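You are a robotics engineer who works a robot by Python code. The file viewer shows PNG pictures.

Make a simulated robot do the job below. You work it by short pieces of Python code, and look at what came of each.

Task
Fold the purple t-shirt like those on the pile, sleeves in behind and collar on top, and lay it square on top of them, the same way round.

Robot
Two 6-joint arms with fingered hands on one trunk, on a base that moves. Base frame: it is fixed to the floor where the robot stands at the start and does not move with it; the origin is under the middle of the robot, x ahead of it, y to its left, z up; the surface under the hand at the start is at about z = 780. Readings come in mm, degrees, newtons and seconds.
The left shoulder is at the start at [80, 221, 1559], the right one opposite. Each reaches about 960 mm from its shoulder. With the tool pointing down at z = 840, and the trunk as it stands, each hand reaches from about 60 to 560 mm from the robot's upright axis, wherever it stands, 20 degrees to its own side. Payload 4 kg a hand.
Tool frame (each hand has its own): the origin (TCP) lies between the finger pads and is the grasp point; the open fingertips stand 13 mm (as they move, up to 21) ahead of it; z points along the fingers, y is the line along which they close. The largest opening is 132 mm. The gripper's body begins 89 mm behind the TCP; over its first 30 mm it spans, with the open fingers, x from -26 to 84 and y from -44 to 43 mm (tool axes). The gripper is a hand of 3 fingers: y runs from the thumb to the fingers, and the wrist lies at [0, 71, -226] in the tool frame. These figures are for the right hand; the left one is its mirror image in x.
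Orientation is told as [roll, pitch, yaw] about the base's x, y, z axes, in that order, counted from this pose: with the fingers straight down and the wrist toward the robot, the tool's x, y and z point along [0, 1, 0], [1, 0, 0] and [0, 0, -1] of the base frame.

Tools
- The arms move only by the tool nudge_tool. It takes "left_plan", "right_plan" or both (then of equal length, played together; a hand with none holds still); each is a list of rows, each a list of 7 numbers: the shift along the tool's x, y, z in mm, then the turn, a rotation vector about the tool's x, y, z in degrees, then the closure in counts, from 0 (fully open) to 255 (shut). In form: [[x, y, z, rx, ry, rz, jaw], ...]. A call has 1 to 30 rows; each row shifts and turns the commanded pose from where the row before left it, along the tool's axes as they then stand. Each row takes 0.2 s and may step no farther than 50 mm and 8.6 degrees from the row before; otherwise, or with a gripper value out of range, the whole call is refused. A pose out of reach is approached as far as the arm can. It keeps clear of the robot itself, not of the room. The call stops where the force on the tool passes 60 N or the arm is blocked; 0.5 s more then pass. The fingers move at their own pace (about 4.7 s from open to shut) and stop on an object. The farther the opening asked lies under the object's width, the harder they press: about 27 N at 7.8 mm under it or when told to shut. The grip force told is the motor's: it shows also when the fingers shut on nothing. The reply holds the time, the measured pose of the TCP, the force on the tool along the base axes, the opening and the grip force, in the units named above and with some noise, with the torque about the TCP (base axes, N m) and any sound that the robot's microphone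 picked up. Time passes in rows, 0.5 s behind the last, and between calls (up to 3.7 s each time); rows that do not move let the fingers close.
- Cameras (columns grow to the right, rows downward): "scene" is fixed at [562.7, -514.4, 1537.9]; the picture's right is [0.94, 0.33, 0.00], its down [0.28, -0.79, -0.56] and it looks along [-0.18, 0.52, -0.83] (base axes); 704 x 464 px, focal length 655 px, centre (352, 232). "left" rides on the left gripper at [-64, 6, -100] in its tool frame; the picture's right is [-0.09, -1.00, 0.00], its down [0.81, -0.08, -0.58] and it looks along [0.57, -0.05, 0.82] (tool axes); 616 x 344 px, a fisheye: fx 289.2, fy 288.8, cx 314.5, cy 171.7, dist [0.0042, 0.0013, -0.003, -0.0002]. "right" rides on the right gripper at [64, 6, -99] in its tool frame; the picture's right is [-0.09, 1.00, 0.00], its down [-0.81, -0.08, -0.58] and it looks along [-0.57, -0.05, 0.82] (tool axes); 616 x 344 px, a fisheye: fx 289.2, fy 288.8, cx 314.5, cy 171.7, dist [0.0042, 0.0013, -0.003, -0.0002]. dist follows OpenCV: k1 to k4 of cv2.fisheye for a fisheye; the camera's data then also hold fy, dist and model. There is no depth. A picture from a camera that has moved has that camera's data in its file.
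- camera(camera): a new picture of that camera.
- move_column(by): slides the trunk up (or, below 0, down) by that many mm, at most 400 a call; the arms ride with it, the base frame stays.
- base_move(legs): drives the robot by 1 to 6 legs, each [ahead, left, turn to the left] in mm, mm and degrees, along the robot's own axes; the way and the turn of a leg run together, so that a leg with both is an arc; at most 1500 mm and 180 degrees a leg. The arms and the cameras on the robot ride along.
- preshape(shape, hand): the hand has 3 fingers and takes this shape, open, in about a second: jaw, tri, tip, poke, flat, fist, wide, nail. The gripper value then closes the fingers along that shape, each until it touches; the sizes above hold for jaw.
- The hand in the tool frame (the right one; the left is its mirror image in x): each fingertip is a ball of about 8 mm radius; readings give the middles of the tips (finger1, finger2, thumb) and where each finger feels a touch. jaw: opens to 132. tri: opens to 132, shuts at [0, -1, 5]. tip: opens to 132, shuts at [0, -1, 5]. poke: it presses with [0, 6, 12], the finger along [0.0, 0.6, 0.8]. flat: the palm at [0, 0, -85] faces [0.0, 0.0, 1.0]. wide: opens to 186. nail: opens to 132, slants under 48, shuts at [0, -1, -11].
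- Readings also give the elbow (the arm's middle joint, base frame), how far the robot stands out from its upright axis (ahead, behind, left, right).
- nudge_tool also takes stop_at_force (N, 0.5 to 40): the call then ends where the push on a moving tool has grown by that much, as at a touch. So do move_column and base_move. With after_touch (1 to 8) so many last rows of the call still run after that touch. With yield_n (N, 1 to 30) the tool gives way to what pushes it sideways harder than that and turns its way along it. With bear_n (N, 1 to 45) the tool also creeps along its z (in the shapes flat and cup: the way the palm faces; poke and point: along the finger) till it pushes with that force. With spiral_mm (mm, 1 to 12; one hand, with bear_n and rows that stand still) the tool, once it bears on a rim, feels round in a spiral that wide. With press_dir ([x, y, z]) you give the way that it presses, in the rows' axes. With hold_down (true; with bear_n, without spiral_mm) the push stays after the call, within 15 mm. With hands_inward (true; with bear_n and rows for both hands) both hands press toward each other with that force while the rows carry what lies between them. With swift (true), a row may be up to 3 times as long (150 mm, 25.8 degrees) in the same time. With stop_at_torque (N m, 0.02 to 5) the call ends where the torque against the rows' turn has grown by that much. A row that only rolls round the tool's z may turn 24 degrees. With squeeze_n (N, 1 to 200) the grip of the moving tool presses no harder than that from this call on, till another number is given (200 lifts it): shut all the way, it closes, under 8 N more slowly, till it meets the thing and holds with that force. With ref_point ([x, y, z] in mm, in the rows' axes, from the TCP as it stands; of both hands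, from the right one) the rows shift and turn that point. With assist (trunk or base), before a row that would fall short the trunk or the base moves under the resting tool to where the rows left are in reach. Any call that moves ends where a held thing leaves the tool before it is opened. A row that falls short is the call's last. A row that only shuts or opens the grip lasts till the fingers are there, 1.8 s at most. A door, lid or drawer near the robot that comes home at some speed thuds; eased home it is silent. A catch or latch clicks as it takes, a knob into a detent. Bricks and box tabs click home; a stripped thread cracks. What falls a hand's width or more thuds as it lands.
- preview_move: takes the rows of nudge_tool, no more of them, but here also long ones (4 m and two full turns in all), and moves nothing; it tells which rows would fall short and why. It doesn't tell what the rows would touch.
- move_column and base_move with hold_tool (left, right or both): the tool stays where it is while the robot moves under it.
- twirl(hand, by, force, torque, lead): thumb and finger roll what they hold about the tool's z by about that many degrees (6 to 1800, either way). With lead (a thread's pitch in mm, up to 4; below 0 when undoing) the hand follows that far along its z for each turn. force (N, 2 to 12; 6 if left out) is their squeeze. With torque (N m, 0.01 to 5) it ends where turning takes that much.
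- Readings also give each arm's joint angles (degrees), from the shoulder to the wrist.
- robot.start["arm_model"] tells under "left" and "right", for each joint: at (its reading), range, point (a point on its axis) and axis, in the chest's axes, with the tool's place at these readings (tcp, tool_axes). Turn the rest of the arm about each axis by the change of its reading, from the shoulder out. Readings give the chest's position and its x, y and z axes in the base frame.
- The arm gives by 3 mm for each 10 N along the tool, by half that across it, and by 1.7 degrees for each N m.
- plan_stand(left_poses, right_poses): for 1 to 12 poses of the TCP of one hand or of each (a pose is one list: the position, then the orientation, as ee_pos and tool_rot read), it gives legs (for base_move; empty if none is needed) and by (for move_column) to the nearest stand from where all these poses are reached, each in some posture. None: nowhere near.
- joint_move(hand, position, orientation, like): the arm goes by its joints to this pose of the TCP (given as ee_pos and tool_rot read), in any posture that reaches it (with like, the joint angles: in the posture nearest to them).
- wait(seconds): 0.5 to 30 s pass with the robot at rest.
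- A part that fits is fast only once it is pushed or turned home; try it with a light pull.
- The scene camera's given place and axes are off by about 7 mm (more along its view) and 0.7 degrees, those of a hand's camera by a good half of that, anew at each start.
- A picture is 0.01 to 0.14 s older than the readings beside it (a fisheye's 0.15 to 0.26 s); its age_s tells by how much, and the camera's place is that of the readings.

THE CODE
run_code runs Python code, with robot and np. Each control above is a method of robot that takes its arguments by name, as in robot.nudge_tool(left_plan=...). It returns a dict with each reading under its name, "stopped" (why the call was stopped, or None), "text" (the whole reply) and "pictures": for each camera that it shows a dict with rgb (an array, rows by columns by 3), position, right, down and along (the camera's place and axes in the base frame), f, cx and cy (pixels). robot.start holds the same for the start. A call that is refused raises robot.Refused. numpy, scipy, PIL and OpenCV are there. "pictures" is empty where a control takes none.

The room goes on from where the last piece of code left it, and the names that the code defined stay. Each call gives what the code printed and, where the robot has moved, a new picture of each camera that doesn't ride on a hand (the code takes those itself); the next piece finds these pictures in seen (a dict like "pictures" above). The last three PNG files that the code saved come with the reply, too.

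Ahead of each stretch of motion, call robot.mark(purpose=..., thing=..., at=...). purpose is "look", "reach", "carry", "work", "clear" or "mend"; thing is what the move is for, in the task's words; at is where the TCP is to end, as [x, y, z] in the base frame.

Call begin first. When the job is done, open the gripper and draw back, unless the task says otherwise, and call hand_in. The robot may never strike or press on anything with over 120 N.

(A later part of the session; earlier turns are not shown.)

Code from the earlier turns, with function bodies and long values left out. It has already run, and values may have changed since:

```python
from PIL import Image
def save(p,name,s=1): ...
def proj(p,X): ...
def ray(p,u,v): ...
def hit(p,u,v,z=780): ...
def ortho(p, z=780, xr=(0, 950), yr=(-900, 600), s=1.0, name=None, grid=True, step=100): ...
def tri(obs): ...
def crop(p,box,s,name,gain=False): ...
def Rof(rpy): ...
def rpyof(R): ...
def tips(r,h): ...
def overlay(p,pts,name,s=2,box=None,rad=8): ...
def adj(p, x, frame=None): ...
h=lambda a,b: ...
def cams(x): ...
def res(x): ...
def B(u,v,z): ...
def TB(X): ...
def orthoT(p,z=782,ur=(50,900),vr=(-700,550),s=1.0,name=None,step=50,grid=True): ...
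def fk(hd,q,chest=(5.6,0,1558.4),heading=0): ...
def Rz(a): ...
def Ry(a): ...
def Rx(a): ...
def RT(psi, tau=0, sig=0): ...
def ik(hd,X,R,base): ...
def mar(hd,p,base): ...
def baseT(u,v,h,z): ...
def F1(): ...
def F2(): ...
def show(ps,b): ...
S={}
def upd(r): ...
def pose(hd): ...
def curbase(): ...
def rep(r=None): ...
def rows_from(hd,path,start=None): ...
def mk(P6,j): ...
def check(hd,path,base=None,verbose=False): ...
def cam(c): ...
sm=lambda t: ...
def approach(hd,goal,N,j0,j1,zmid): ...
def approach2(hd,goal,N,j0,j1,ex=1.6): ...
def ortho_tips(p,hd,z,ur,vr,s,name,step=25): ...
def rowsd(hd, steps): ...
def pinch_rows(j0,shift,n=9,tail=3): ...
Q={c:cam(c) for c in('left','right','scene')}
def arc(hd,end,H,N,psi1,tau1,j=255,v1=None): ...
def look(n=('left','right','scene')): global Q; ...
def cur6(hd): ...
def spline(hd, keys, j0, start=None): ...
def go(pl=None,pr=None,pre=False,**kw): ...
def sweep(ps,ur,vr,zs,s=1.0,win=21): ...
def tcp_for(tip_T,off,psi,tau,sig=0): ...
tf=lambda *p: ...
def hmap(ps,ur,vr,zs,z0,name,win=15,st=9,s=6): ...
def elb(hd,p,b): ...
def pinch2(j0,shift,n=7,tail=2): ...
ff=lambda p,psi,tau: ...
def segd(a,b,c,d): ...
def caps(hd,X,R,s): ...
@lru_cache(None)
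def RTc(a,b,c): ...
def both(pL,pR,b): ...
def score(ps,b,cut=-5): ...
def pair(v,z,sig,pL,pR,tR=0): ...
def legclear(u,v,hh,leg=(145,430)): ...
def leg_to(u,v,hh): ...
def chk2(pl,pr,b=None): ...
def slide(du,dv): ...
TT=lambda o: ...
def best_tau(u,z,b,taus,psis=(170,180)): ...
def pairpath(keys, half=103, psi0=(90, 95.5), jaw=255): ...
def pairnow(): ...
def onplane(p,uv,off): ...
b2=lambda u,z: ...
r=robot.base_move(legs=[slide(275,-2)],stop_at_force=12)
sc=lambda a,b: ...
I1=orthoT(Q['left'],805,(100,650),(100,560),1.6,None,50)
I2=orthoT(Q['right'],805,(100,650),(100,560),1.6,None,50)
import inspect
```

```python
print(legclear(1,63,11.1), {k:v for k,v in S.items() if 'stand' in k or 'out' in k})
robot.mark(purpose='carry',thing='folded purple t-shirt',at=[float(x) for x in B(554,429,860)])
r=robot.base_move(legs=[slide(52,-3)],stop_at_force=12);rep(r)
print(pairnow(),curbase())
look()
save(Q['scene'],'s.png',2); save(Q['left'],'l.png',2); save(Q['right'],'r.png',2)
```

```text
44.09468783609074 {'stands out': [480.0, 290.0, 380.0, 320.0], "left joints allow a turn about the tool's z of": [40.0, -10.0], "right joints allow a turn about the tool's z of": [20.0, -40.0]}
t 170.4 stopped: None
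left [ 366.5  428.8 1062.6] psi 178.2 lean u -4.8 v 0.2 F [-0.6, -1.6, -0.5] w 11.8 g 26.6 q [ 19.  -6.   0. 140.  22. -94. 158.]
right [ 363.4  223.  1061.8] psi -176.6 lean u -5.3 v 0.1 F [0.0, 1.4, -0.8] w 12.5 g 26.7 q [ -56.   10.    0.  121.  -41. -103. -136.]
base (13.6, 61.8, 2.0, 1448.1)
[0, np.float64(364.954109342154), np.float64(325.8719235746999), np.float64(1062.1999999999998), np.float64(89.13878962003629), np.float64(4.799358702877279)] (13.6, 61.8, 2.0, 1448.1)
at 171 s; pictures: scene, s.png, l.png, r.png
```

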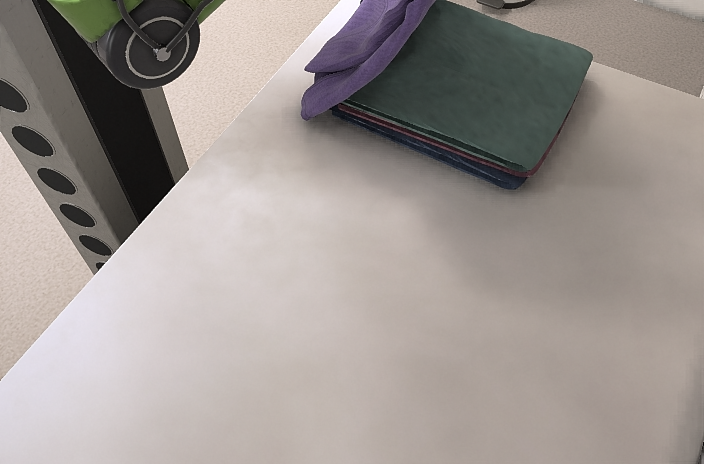

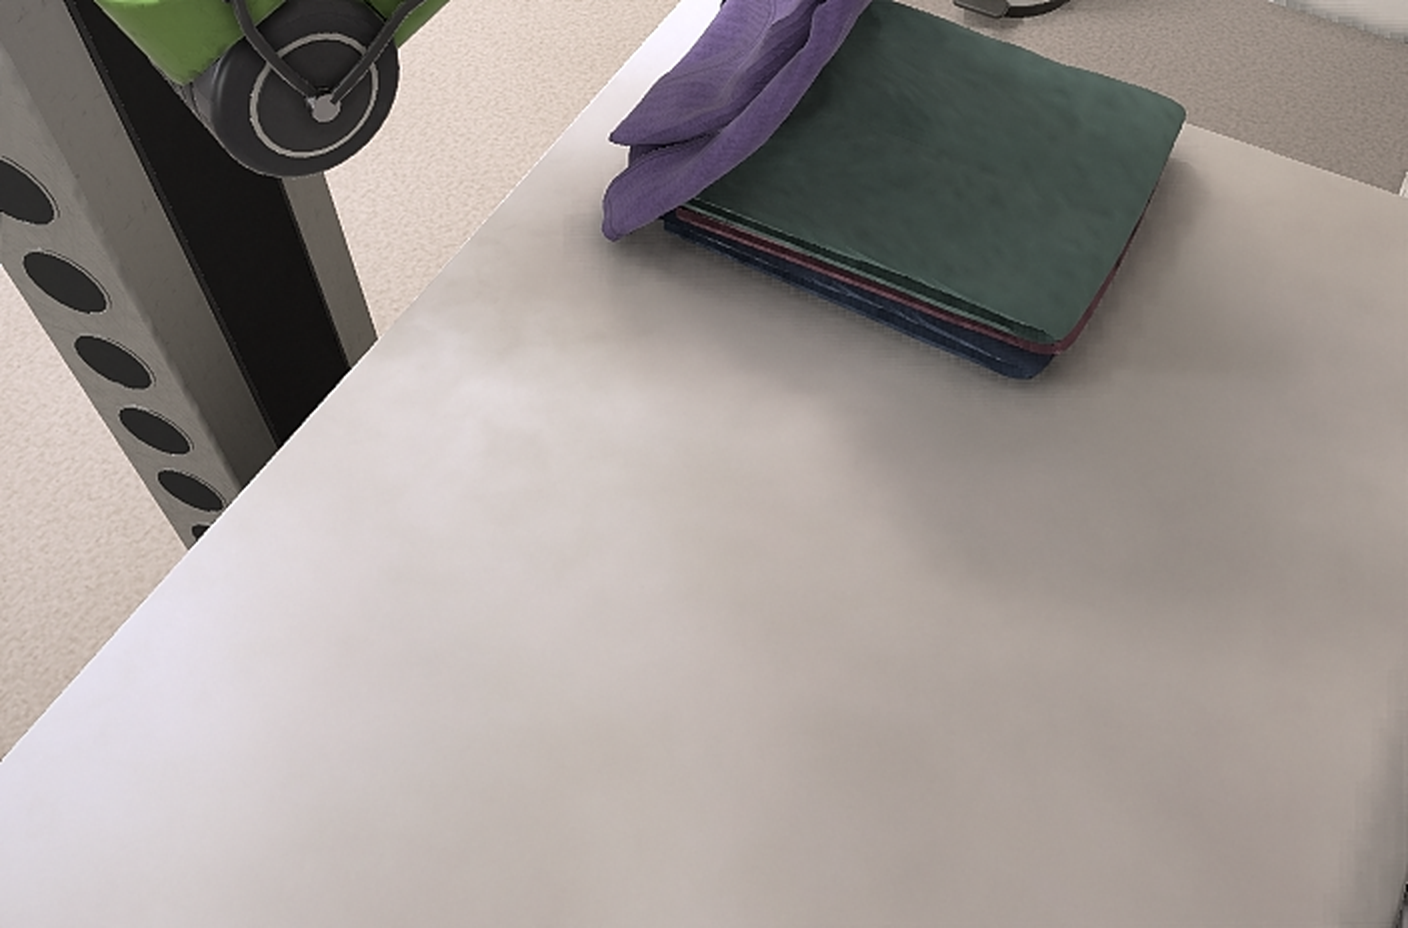

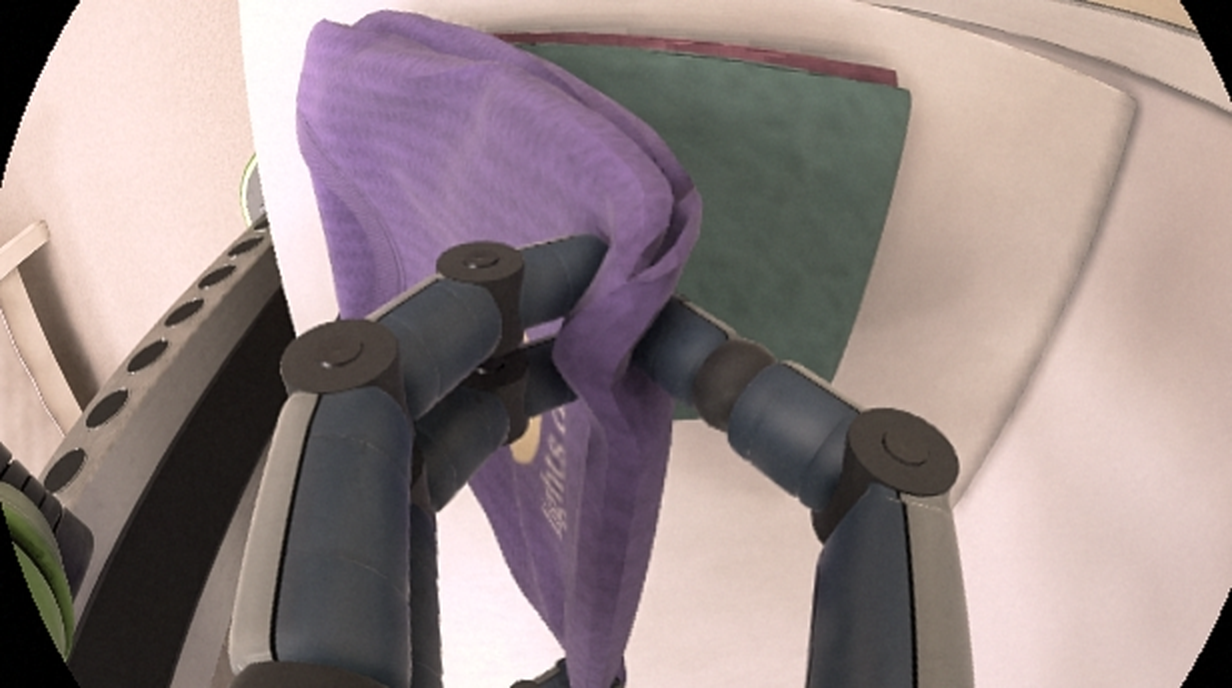

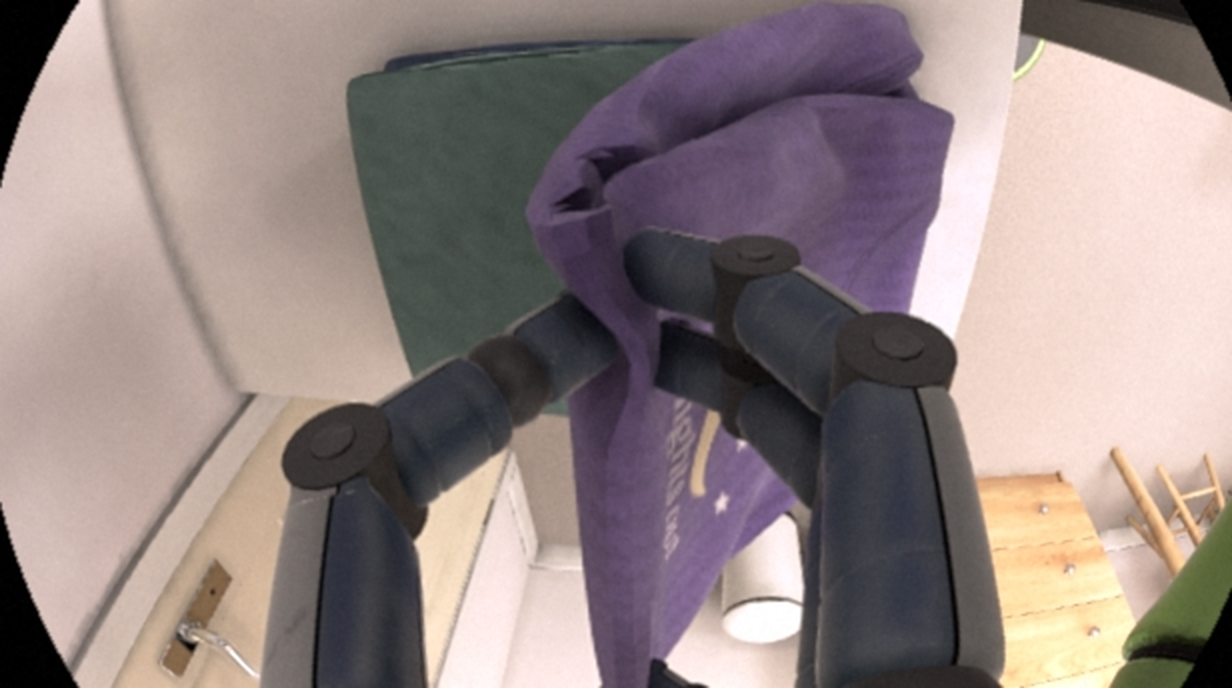

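```python
crop(Q['scene'],(280,0,460,135),7,'s.png',1.3)
orthoT(Q['left'],z=835,ur=(100,620),vr=(120,540),s=1.8,name='l.png')
orthoT(Q['right'],z=835,ur=(100,620),vr=(120,540),s=1.8,name='r.png')
```

```text
Traceback (most recent call last):
  File "code70", line 1, in <module>
    crop(Q['scene'],(280,0,460,135),7,'s.png',1.3)
    ~~~~^^^^^^^^^^^^^^^^^^^^^^^^^^^^^^^^^^^^^^^^^^
  File "code3", line 16, in crop
    a=np.asarray(im).astype(float);g=a.mean(2);lo,hi=gain
                                               ^^^^^
TypeError: cannot unpack non-iterable float object
at 171 s; pictures: none, as the robot has not moved
```

```python
crop(Q['scene'],(280,0,460,135),7,'s.png')
orthoT(Q['left'],z=835,ur=(100,620),vr=(120,540),s=1.8,name='l.png')
orthoT(Q['right'],z=835,ur=(100,620),vr=(120,540),s=1.8,name='r.png')
```

```text
at 171 s; pictures: s.png, l.png, r.png
```

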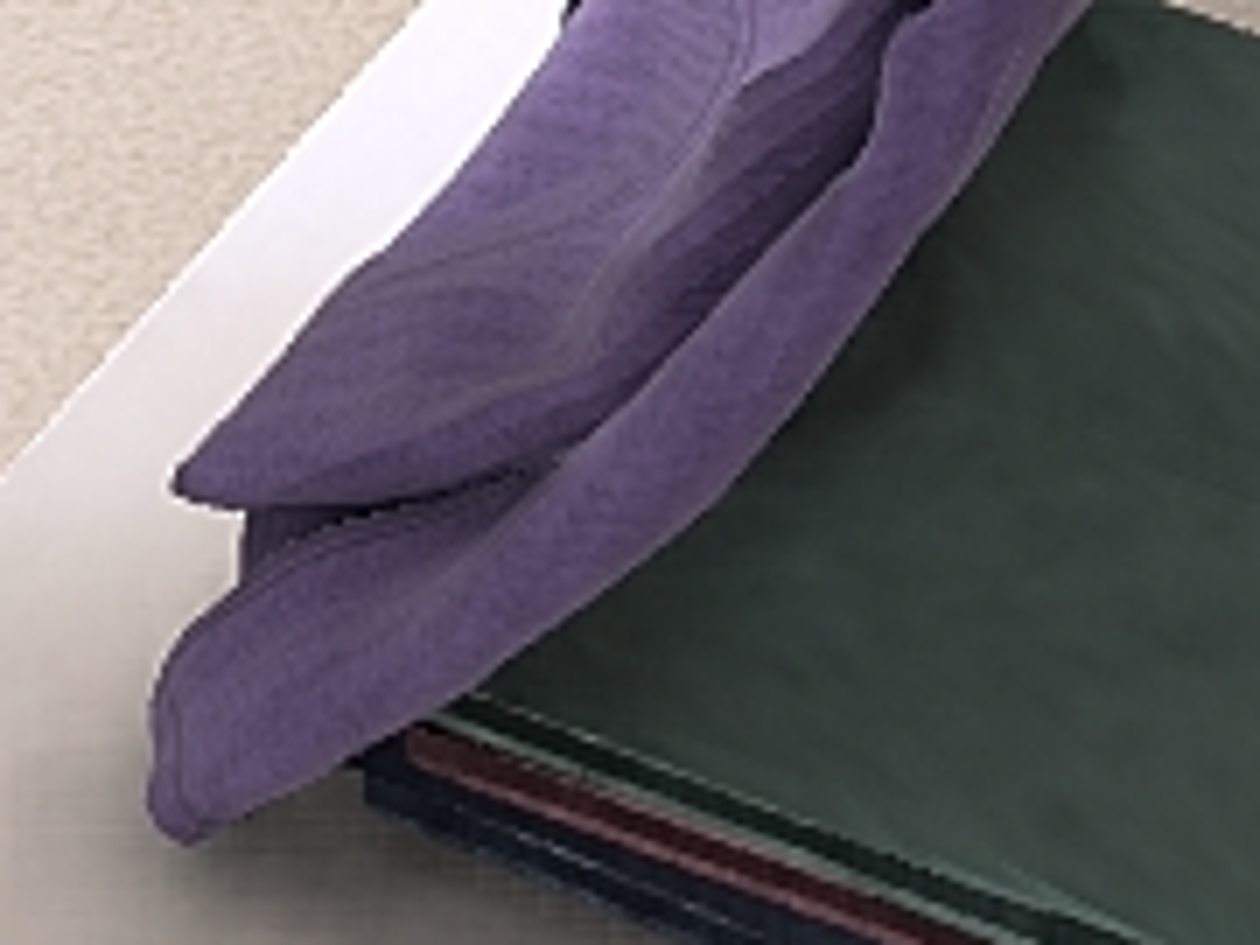

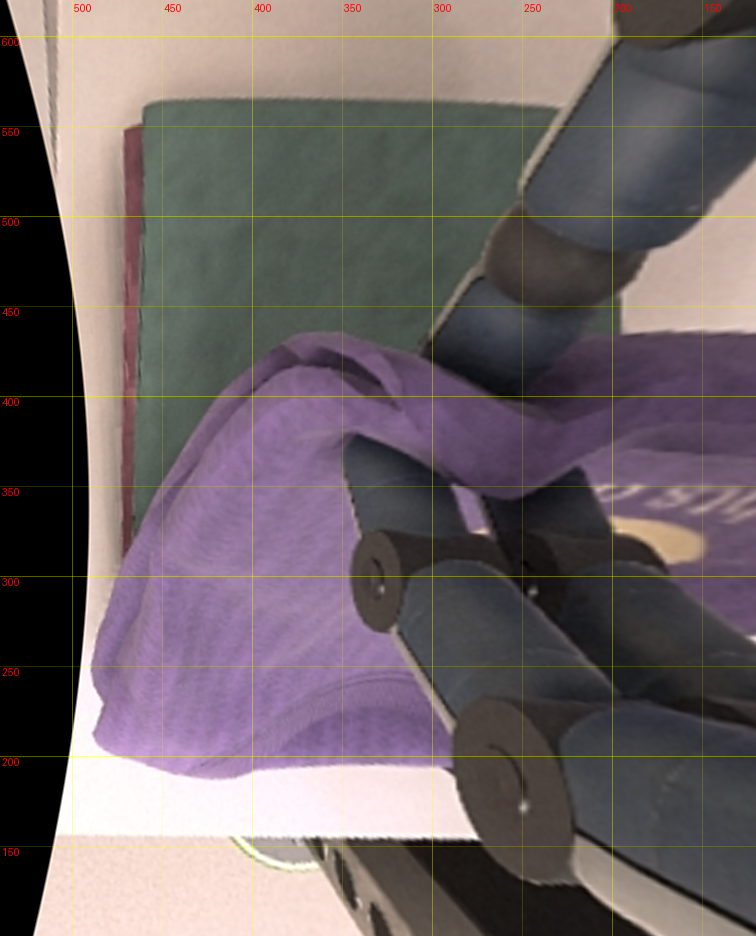

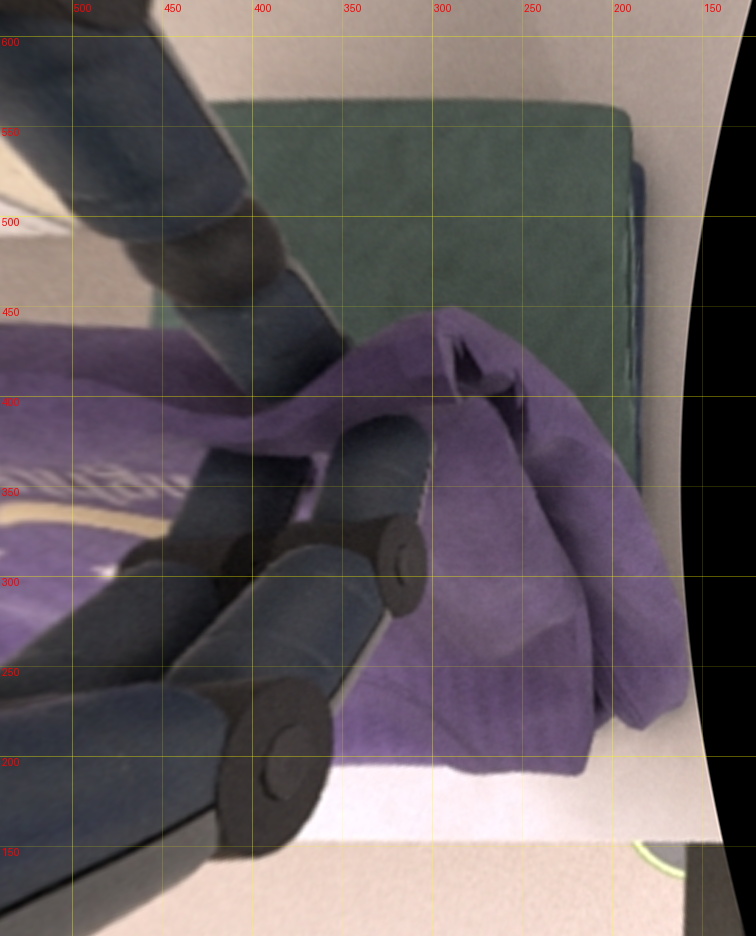

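```python
pl,pr=pairpath([pairnow(),(5,425,325.5,1007,89.4,-6),(10,490,325,935,89.6,-18),(16,540,325,870,89.7,-29)],half=103,psi0=(89,94.3))
if go(pl,pr,pre=True):
    go(pl,pr)
    print(pairnow())
    look()
    save(Q['scene'],'s.png',2); save(Q['left'],'l.png',2); save(Q['right'],'r.png',2)
```

```text
left margins [11, 13, 12, 11, 11, 10, 10, 9, 9, 9, 8, 8, 8, 8, 7, 7] max step 20.6 mm 2.5 deg
right margins [12, 13, 15, 16, 17, 19, 21, 23, 25, 26, 28, 30, 29, 28, 28, 27] max step 20.7 mm 2.6 deg
every row is in reach
t 174.7 stopped: None
left [541.8 427.9 869.5] psi 178.4 lean u 29.1 v -0.3 F [-0.7, 0.2, 0.4] w 11.4 g 27.1 q [  2.  30.   0.  59.   3. -79. 165.]
right [540.7 222.2 869.5] psi -175.6 lean u 29.1 v -0.1 F [0.9, 1.6, 0.3] w 11.8 g 26.8 q [ -26.   34.    0.   52.   -5.  -76. -145.]
base (13.6, 61.8, 2.0, 1448.1)
[0, np.float64(541.2538775566787), np.float64(325.0447431198662), np.float64(869.5), np.float64(89.66973521462165), np.float64(-29.103702709871783)]
at 175 s; pictures: scene, s.png, l.png, r.png
```

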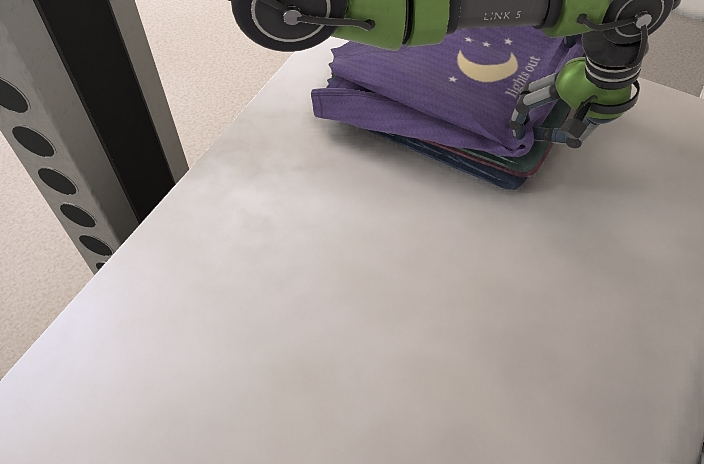

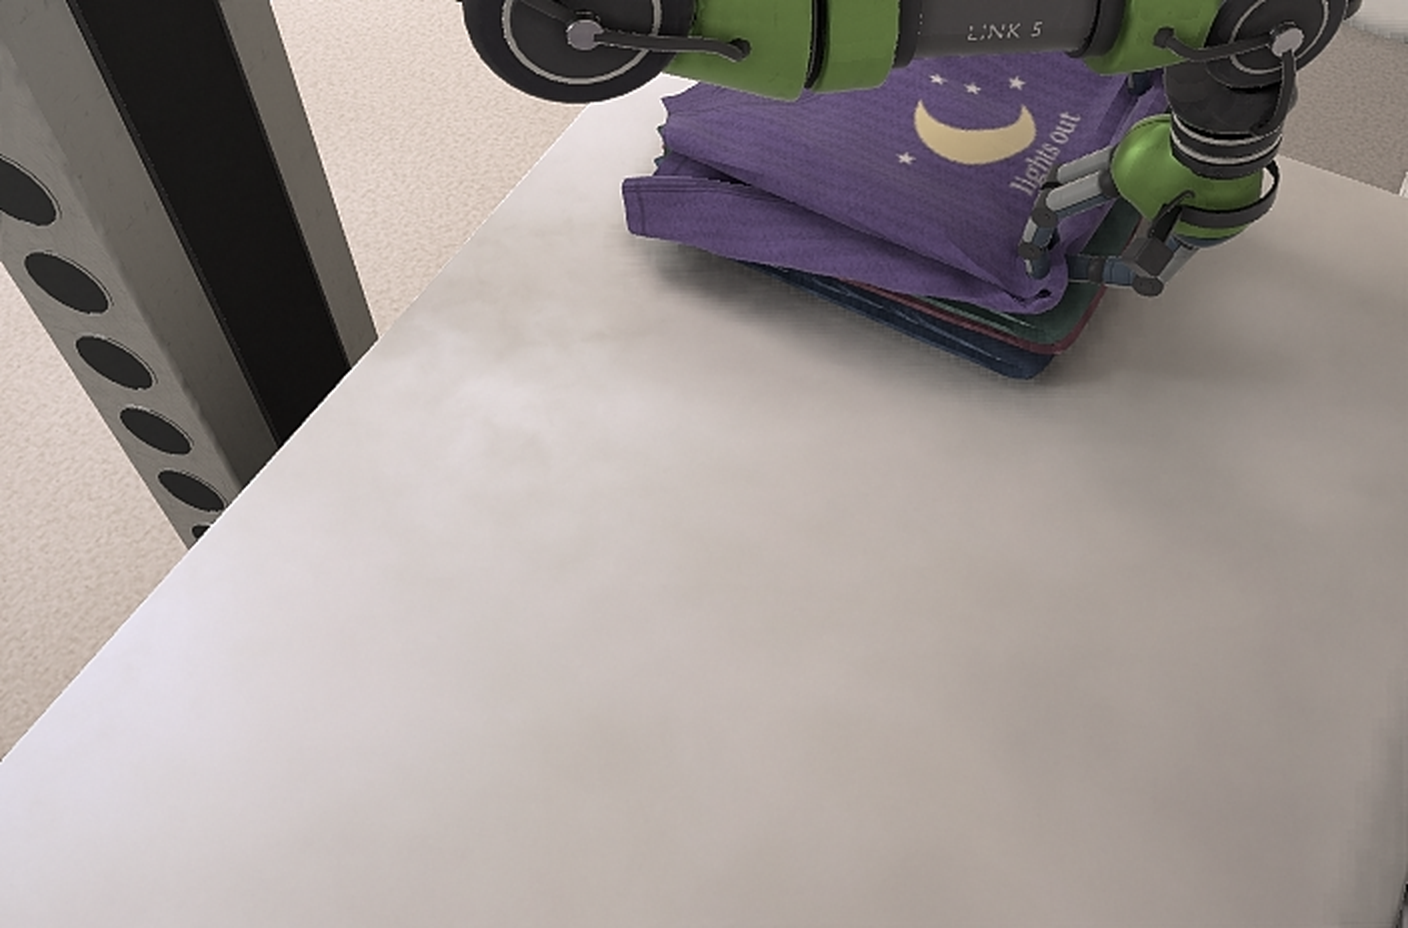

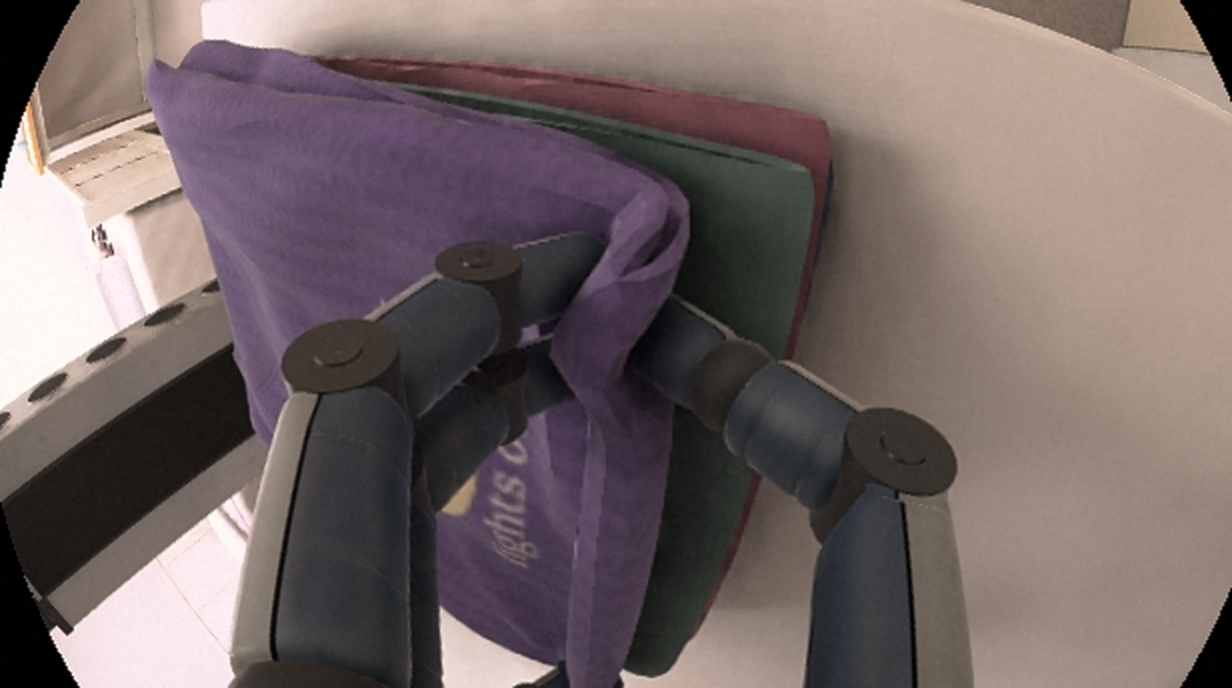

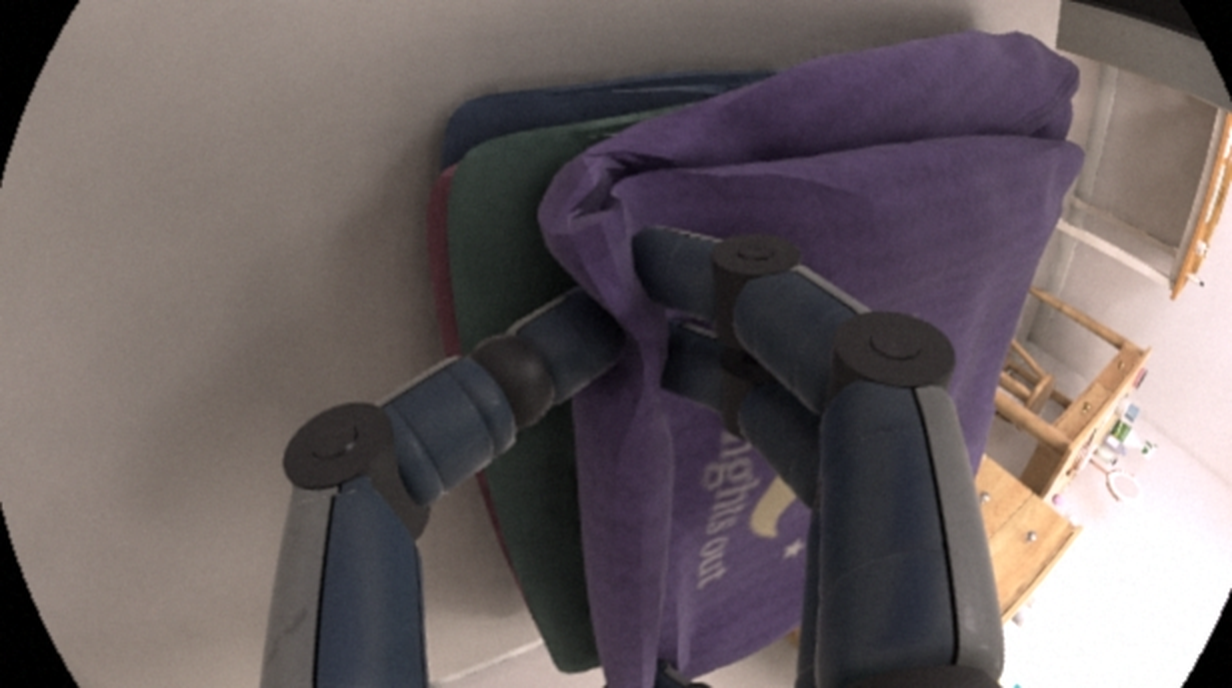

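```python
crop(Q['scene'],(295,15,595,200),4,'s.png')
orthoT(Q['scene'],z=855,ur=(150,620),vr=(100,540),s=1.8,name='o.png')
a=orthoT(Q['left'],z=855,ur=(150,620),vr=(100,540),s=1.5)
b=orthoT(Q['right'],z=855,ur=(150,620),vr=(100,540),s=1.5)
I=Image.new('RGB',(a.width*2,a.height));I.paste(a,(0,0));I.paste(b,(a.width,0));I.save('lr.png')
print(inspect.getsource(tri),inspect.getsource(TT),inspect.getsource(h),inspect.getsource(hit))
```

```text
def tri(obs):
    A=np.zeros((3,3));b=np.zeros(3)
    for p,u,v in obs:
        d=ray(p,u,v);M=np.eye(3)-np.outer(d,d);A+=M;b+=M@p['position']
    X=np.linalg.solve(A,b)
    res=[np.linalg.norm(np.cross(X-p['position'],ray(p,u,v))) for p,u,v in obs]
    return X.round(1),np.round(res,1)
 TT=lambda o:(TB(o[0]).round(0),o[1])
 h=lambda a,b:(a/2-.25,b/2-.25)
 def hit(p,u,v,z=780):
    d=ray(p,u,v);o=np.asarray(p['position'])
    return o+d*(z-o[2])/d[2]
at 175 s; pictures: s.png, o.png, lr.png
```

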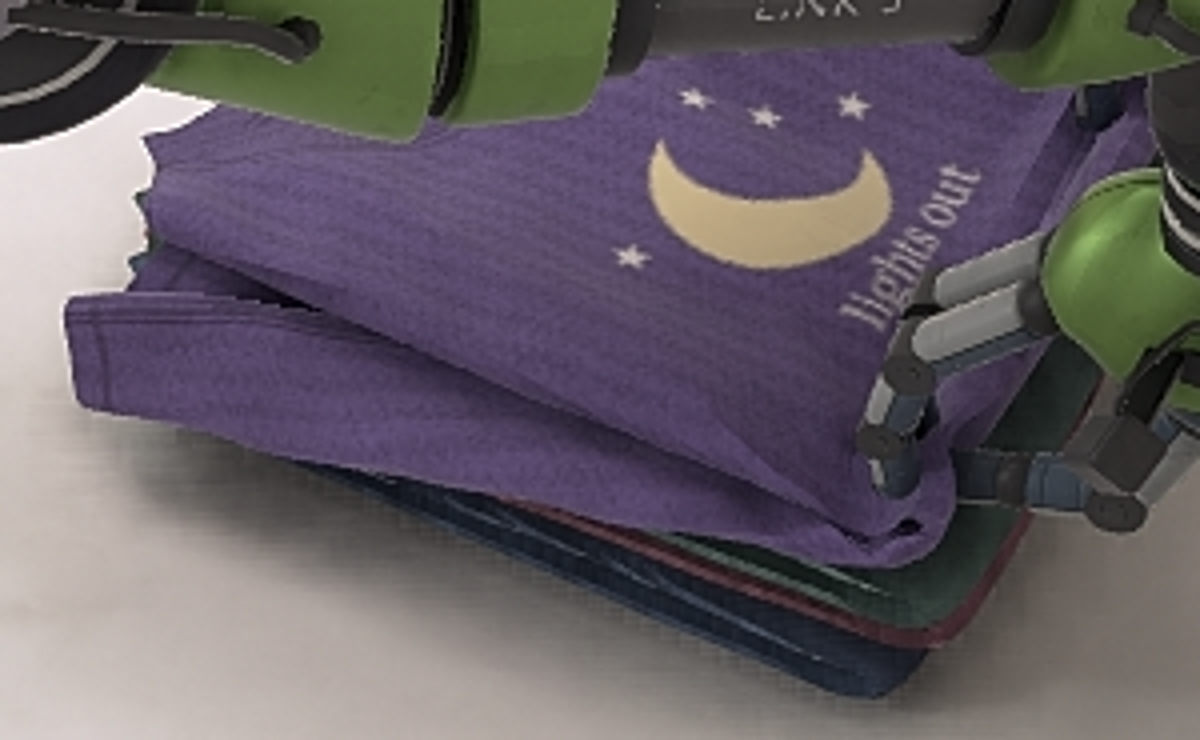

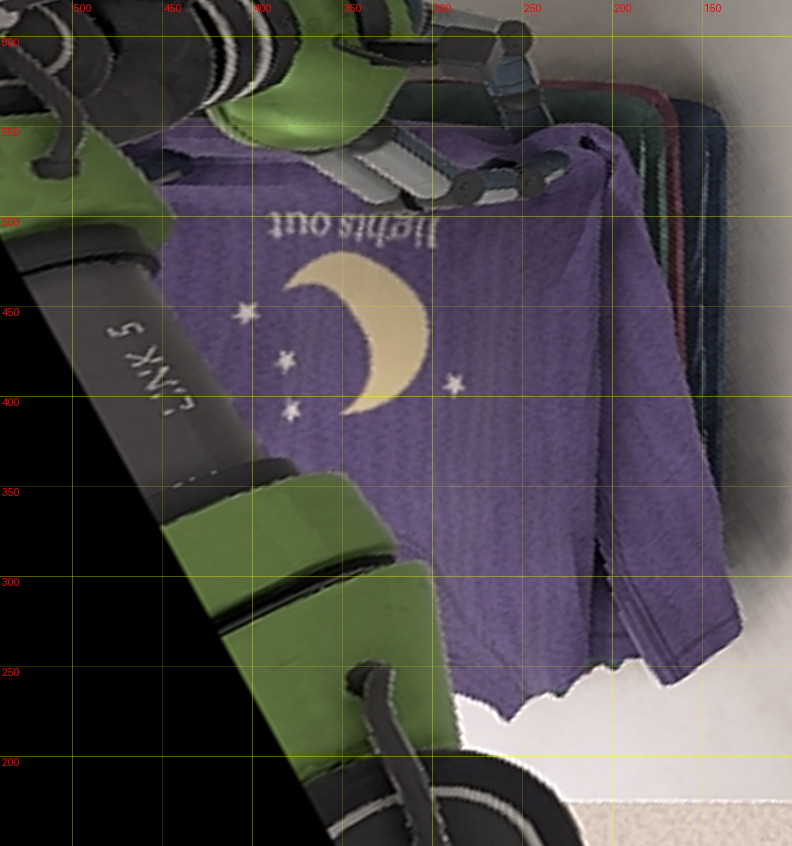

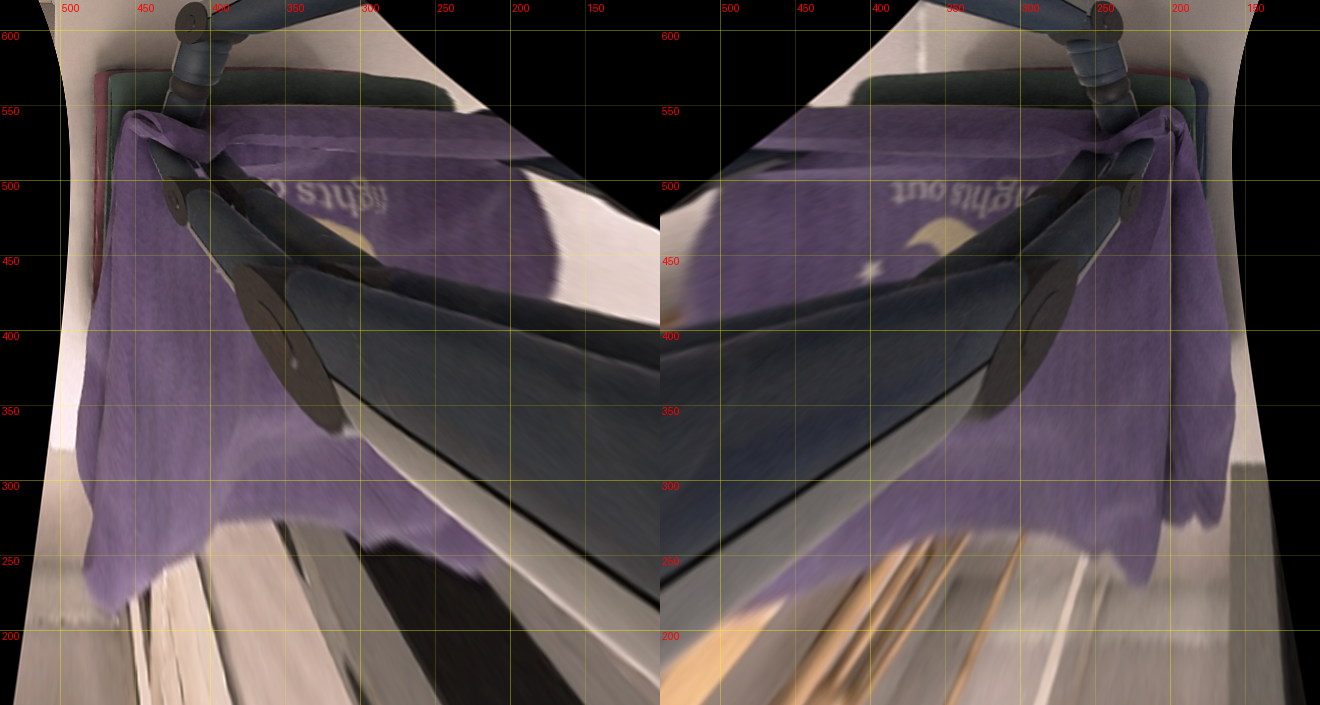

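```python
sc=lambda a,b:(295+a/4-.375,15+b/4-.375)
s_,l_,r_=Q['scene'],Q['left'],Q['right']
for nm,px,zs in [('collar tip R',(143,137),(830,840,850)),('shoulder R',(152,222),(845,855,865)),('green tip',(135,197),(815,823,830)),('flap corner',(65,300),(840,850,860)),('hem roll',(80,405),(815,825,835)),('hem under',(130,290),(825,830,835)),('nose R',(900,565),(850,860)),('green corner',(935,620),(822,830))]:
    print(nm,[TB(hit(s_,*sc(*px),z)).round(0) for z in zs])
print('shoulder R',TT(tri([(s_,*sc(152,215)),(r_,*h(1083,152))])))
print('flap corner',TT(tri([(s_,*sc(65,300)),(r_,*h(1078,72))])))
print('star R',TT(tri([(s_,*sc(630,256)),(l_,*h(0,0))])))
print('star L2',TT(tri([(s_,*sc(852,105)),(r_,*h(795,548))])))
for z in (845,855,865): print('shoulder L',TB(hit(l_,*h(152,62),z)).round(0),'hem L',TB(hit(l_,*h(215,42),z-15)).round(0))
for nm,p,px in (('green far L',l_,(810,170)),('green far R',r_,(462,158)),('green far R from L',l_,(655,672)),('green far L from R',r_,(560,670))):
    print(nm,[TB(hit(p,*h(*px),z)).round(0) for z in (822,828,834)])
```

```text
collar tip R [array([204., 283., 830.]), array([210., 273., 840.]), array([217., 263., 850.])]
shoulder R [array([240., 229., 845.]), array([246., 220., 855.]), array([251., 210., 865.])]
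green tip [array([210., 266., 815.]), array([215., 259., 823.]), array([219., 252., 830.])]
flap corner [array([230., 183., 840.]), array([236., 174., 850.]), array([241., 165., 860.])]
hem roll [array([248., 160., 815.]), array([253., 152., 825.]), array([259., 144., 835.])]
hem under [array([240., 212., 825.]), array([242., 207., 830.]), array([245., 203., 835.])]
nose R [array([544., 202., 850.]), array([545., 193., 860.])]
green corner [array([560., 210., 822.]), array([560., 203., 830.])]
shoulder R (array([248., 214., 861.]), array([2.3, 2.3]))
flap corner (array([235., 173., 846.]), array([3.8, 3.8]))
star R (array([390., 441., 868.]), array([115.1, 115.1]))
star L2 (array([446., 392., 861.]), array([3.1, 3.1]))
shoulder L [201. 482. 845.] hem L [275. 486. 830.]
shoulder L [234. 483. 855.] hem L [299. 487. 840.]
shoulder L [268. 485. 865.] hem L [323. 488. 850.]
green far L [array([564., 459., 822.]), array([565., 460., 828.]), array([566., 462., 834.])]
green far R [array([557., 195., 822.]), array([558., 193., 828.]), array([560., 192., 834.])]
green far R from L [array([553., 174., 822.]), array([554., 188., 828.]), array([556., 202., 834.])]
green far L from R [array([563., 474., 822.]), array([564., 460., 828.]), array([565., 447., 834.])]
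at 175 s; pictures: none, as the robot has not moved
```

```python
pl,pr=pairpath([pairnow(),(5,551,322.5,861,91.2,-30)],half=103,psi0=(87.8,94))
pl+= [pl[-1]]; pr+=[pr[-1]]
ok=go(pl,pr,pre=True)
if ok:
    go(pl,pr)
    print(pairnow())
    look()
    s_,l_,r_=Q['scene'],Q['left'],Q['right']
    crop(Q['scene'],(295,15,595,200),4,'s.png'); save(Q['left'],'l.png',2); save(Q['right'],'r.png',2)
```

```text
left margins [8, 8, 7, 7, 7, 7] max step 2.3 mm 0.9 deg
right margins [27, 26, 26, 25, 25, 25] max step 3.1 mm 0.4 deg
every row is in reach
t 176.6 stopped: None
left [548.5 425.9 861.6] psi 178.9 lean u 29.8 v 0.8 F [-1.1, 1.2, 2.7] w 11.4 g 26.7 q [  2.  33.   0.  54.   4. -77. 166.]
right [552.4 220.2 861.7] psi -174.2 lean u 29.9 v 0.7 F [-0.7, 2.0, 2.5] w 11.8 g 26.4 q [ -25.   38.    0.   45.   -4.  -73. -147.]
base (13.6, 61.8, 2.0, 1448.2)
[0, np.float64(550.4808564847519), np.float64(323.07932716875257), np.float64(861.6500000000001), np.float64(91.08018774930181), np.float64(-29.821728968267106)]
at 177 s; pictures: scene, s.png, l.png, r.png
```

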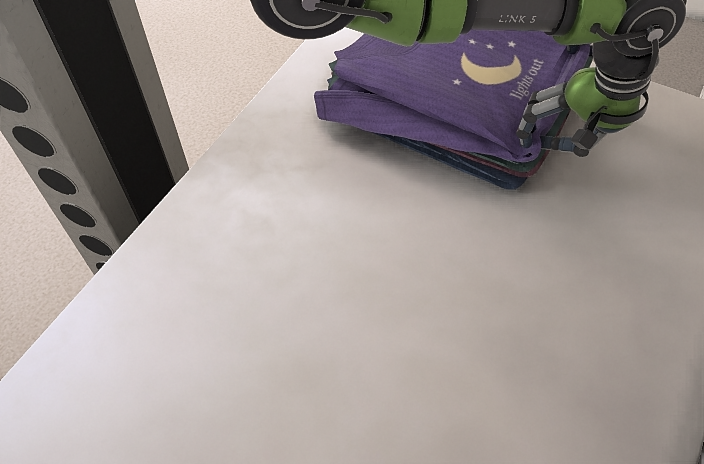

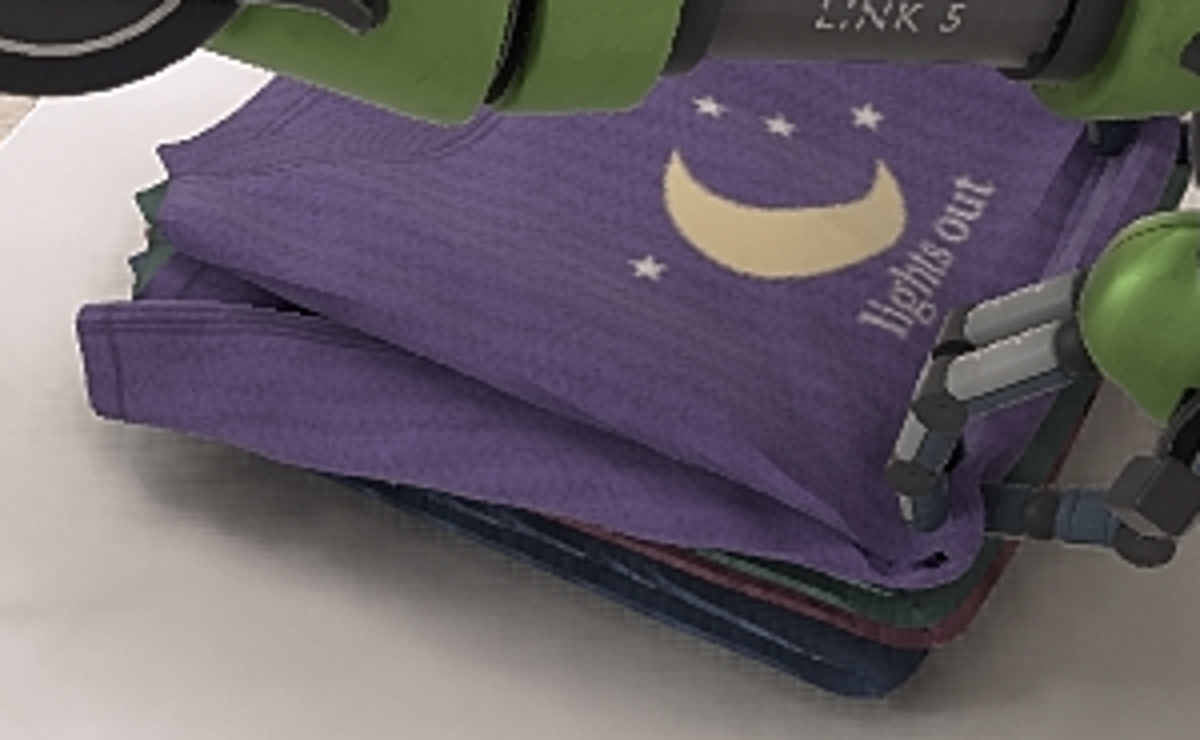

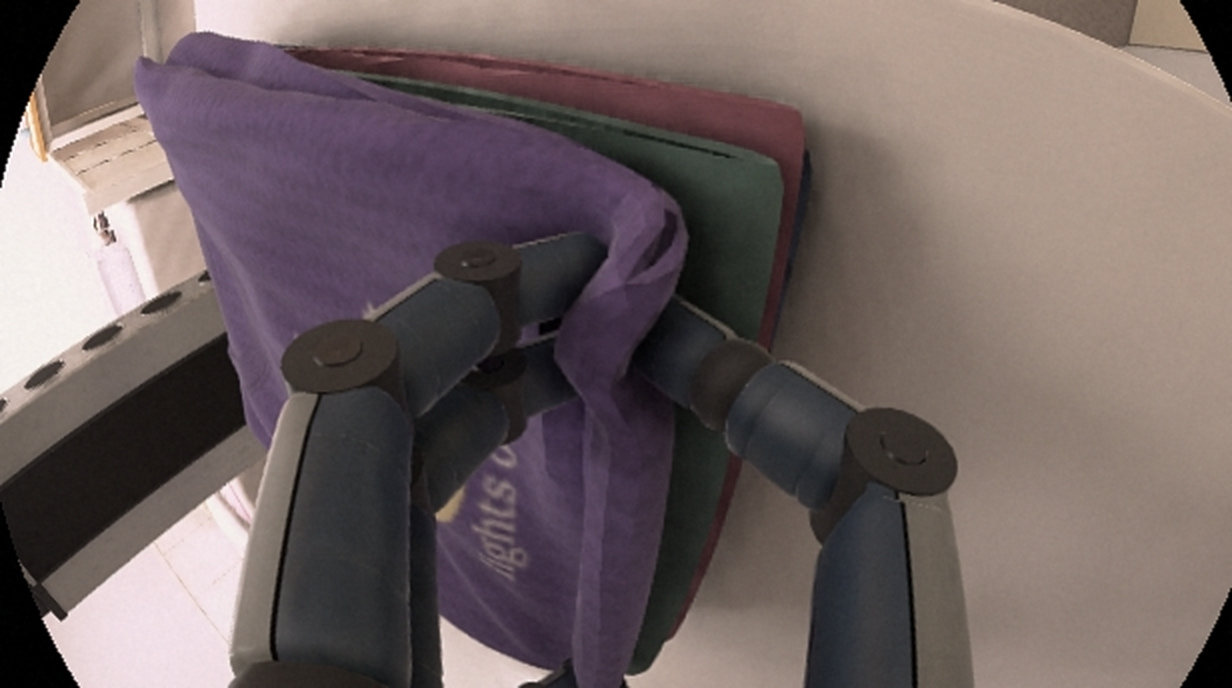

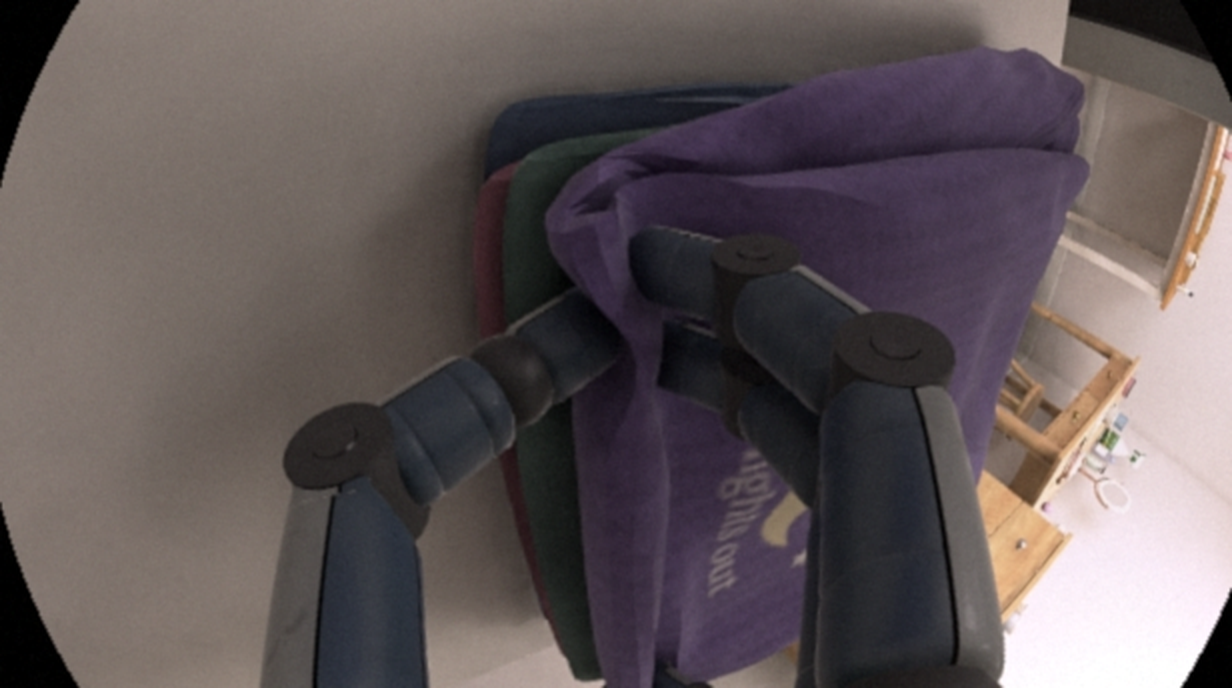

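```python
import itertools,time
def mendposes(tauR,psiR=0,psiL=90):
    return [((300,203,862,psiL,10,10),(190,155,870,psiR,tauR,0)),
            ((320,270,960,psiL,10,15),(243,160,845,psiR,tauR,0)),
            ((320,270,960,psiL,10,15),(250,265,850,psiR,tauR,0))]
t0=time.time()
for tauR in (-35,-50,-60):
    res_=[]
    for u,v,hh,z in itertools.product((0,-60,-120,-180),(65,140,220,300),(-20,-5,11,25),(1350,1450,1550)):
        if legclear(u,v,hh)<20: continue
        res_.append((round(float(score(mendposes(tauR),baseT(u,v,hh,z),cut=0)),1),u,v,hh,z))
    res_.sort(reverse=True);print(tauR,res_[:8],time.time()-t0)
```

```text
-35 [(26.3, -180, 300, -5, 1550), (25.9, -120, 220, 25, 1550), (25.8, -180, 300, 11, 1550), (25.8, -180, 220, 11, 1550), (22.2, -180, 220, -5, 1550), (18.2, -120, 140, 25, 1550), (18.2, -180, 140, 11, 1550), (17.8, -180, 220, -20, 1550)] 0.1467599868774414
-50 [(30.1, -180, 300, -5, 1550), (25.9, -120, 220, 25, 1550), (25.8, -180, 300, 11, 1550), (25.8, -180, 220, 11, 1550), (22.7, -180, 300, 11, 1450), (22.2, -180, 220, -5, 1550), (21.4, -180, 300, -5, 1450), (18.9, -180, 220, 25, 1450)] 0.31023645401000977
-60 [(30.1, -180, 300, -5, 1550), (25.9, -120, 220, 25, 1550), (25.8, -180, 300, 11, 1550), (25.8, -180, 220, 11, 1550), (23.7, -180, 300, 11, 1450), (22.2, -180, 220, -5, 1550), (21.4, -180, 300, -5, 1450), (18.9, -180, 220, 25, 1450)] 0.4749767780303955
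at 177 s; pictures: none, as the robot has not moved
```

```python
for psiR in (0,15):
  res_=[]
  for u,v,hh,z in itertools.product((-20,-50,-80,-110,-140),(65,100,140,180),(11,18,25,32),(1448,1500,1550)):
    if legclear(u,v,hh)<20: continue
    s0=float(score(mendposes(-55,psiR),baseT(u,v,hh,z),cut=0))
    if s0>=12: res_.append((round(np.hypot(u-1,v-63)+abs(hh-11)*3+(z-1448)*.5),round(s0,1),u,v,hh,z))
  res_.sort();print(psiR,res_[:10])
b=baseT(-110,140,18,1550)
for pL,pR in mendposes(-55):
    print(both(pL,pR,b))
    for hd,p in(('left',pL),('right',pR)):
        s=ik(hd,B(*p[:3]),RT(*p[3:]),b);print(hd,s['q'].round(0),TB(s['E']).round(0),TB(s['W']).round(0))
```

```text
0 [(177, 12.0, -50, 100, 32, 1550), (182, 12.5, -80, 100, 25, 1550), (186, 15.4, -110, 140, 11, 1550), (189, 12.7, -110, 100, 18, 1550), (197, 12.5, -140, 100, 11, 1550), (201, 12.4, -80, 140, 32, 1500), (203, 12.1, -110, 180, 25, 1448), (203, 12.9, -110, 140, 25, 1500), (203, 13.6, -80, 100, 32, 1550), (204, 12.2, -140, 180, 18, 1448)]
15 [(177, 12.0, -50, 100, 32, 1550), (182, 12.5, -80, 100, 25, 1550), (186, 15.4, -110, 140, 11, 1550), (189, 12.7, -110, 100, 18, 1550), (197, 12.5, -140, 100, 11, 1550), (201, 12.4, -80, 140, 32, 1500), (203, 12.1, -110, 180, 25, 1448), (203, 12.9, -110, 140, 25, 1500), (203, 13.6, -80, 100, 32, 1550), (204, 12.2, -140, 180, 18, 1448)]
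(np.float64(34.218715841028086), np.float64(177.73949121929982), np.float64(60.28299963003914))
left [-26.  13.  62. -51. -81. -91.] [  19.  358. 1193.] [ 337.  312. 1069.]
right [ 69. -24.  97. -16. -73.  91.] [  28. -162. 1191.] [  46.  155. 1058.]
(np.float64(16.5939840972448), np.float64(143.3390771269757), np.float64(116.76444110711648))
left [-15.  12.  79. -55. -98. -97.] [  13.  380. 1191.] [ 355.  397. 1157.]
right [ 55. -20.  90. -16. -66.  79.] [   6. -135. 1185.] [  99.  160. 1033.]
(np.float64(16.5939840972448), np.float64(109.1762102842566), np.float64(70.35300416953919))
left [-15.  12.  79. -55. -98. -97.] [  13.  380. 1191.] [ 355.  397. 1157.]
right [ 59.  -6.  79. -16. -70.  82.] [  35.  -43. 1173.] [ 106.  265. 1038.]
at 177 s; pictures: none, as the robot has not moved
```

```python
cl,cr=cur6('left'),cur6('right')
robot.mark(purpose='clear',thing='folded purple t-shirt',at=[float(x) for x in B(cl[0]+22,cl[1],1010)])
def rel(hd,c):
    p=[(pose(hd)[0],pose(hd)[1],182)]
    return p+spline(hd,[(3,c[0]+12,c[1],c[2]+16,c[3],c[4]-2,c[5],178),(6,c[0]+20,c[1],c[2]+50,c[3]+(-3 if hd=='left' else 3),c[4]-8,c[5],178)],182)
pl,pr=rel('left',cl),rel('right',cr)
if go(pl,pr,pre=True):
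    go(pl,pr)
    look();Q1=Q
    r=robot.move_column(by=100);rep(r)
    look()
    crop(Q['scene'],(295,15,595,200),4,'s.png'); save(Q['left'],'l.png',2); save(Q['right'],'r.png',2)
```

```text
left margins [6, 6, 6, 6, 7, 8, 9] max step 13.8 mm 2.9 deg
right margins [25, 25, 25, 25, 24, 23, 22] max step 13.8 mm 2.9 deg
every row is in reach
t 180.0 stopped: None
left [568.7 425.6 911.2] psi 175.6 lean u 22.0 v 0.9 F [0.9, 1.3, 0.0] w 39.1 g 0.0 q [  3.  30.   0.  68.   8. -81. 163.]
right [572.7 218.9 910.9] psi -171.1 lean u 21.9 v 0.8 F [1.0, 0.5, 0.1] w 38.4 g 0.0 q [ -26.   33.    0.   62.   -7.  -78. -150.]
base (13.6, 61.8, 2.0, 1448.1)
t 182.0 stopped: None
left [ 569.3  425.7 1010.7] psi 175.6 lean u 22.0 v 0.9 F [1.1, 0.4, -0.5] w 39.1 g 0.0 q [  3.  30.   0.  68.   8. -81. 163.]
right [ 573.5  220.  1011.2] psi -171.1 lean u 21.9 v 0.8 F [0.6, 0.5, -0.1] w 38.4 g 0.0 q [ -26.   33.    0.   62.   -7.  -78. -150.]
base (13.6, 61.8, 2.0, 1547.9)
at 182 s; pictures: scene, s.png, l.png, r.png
```

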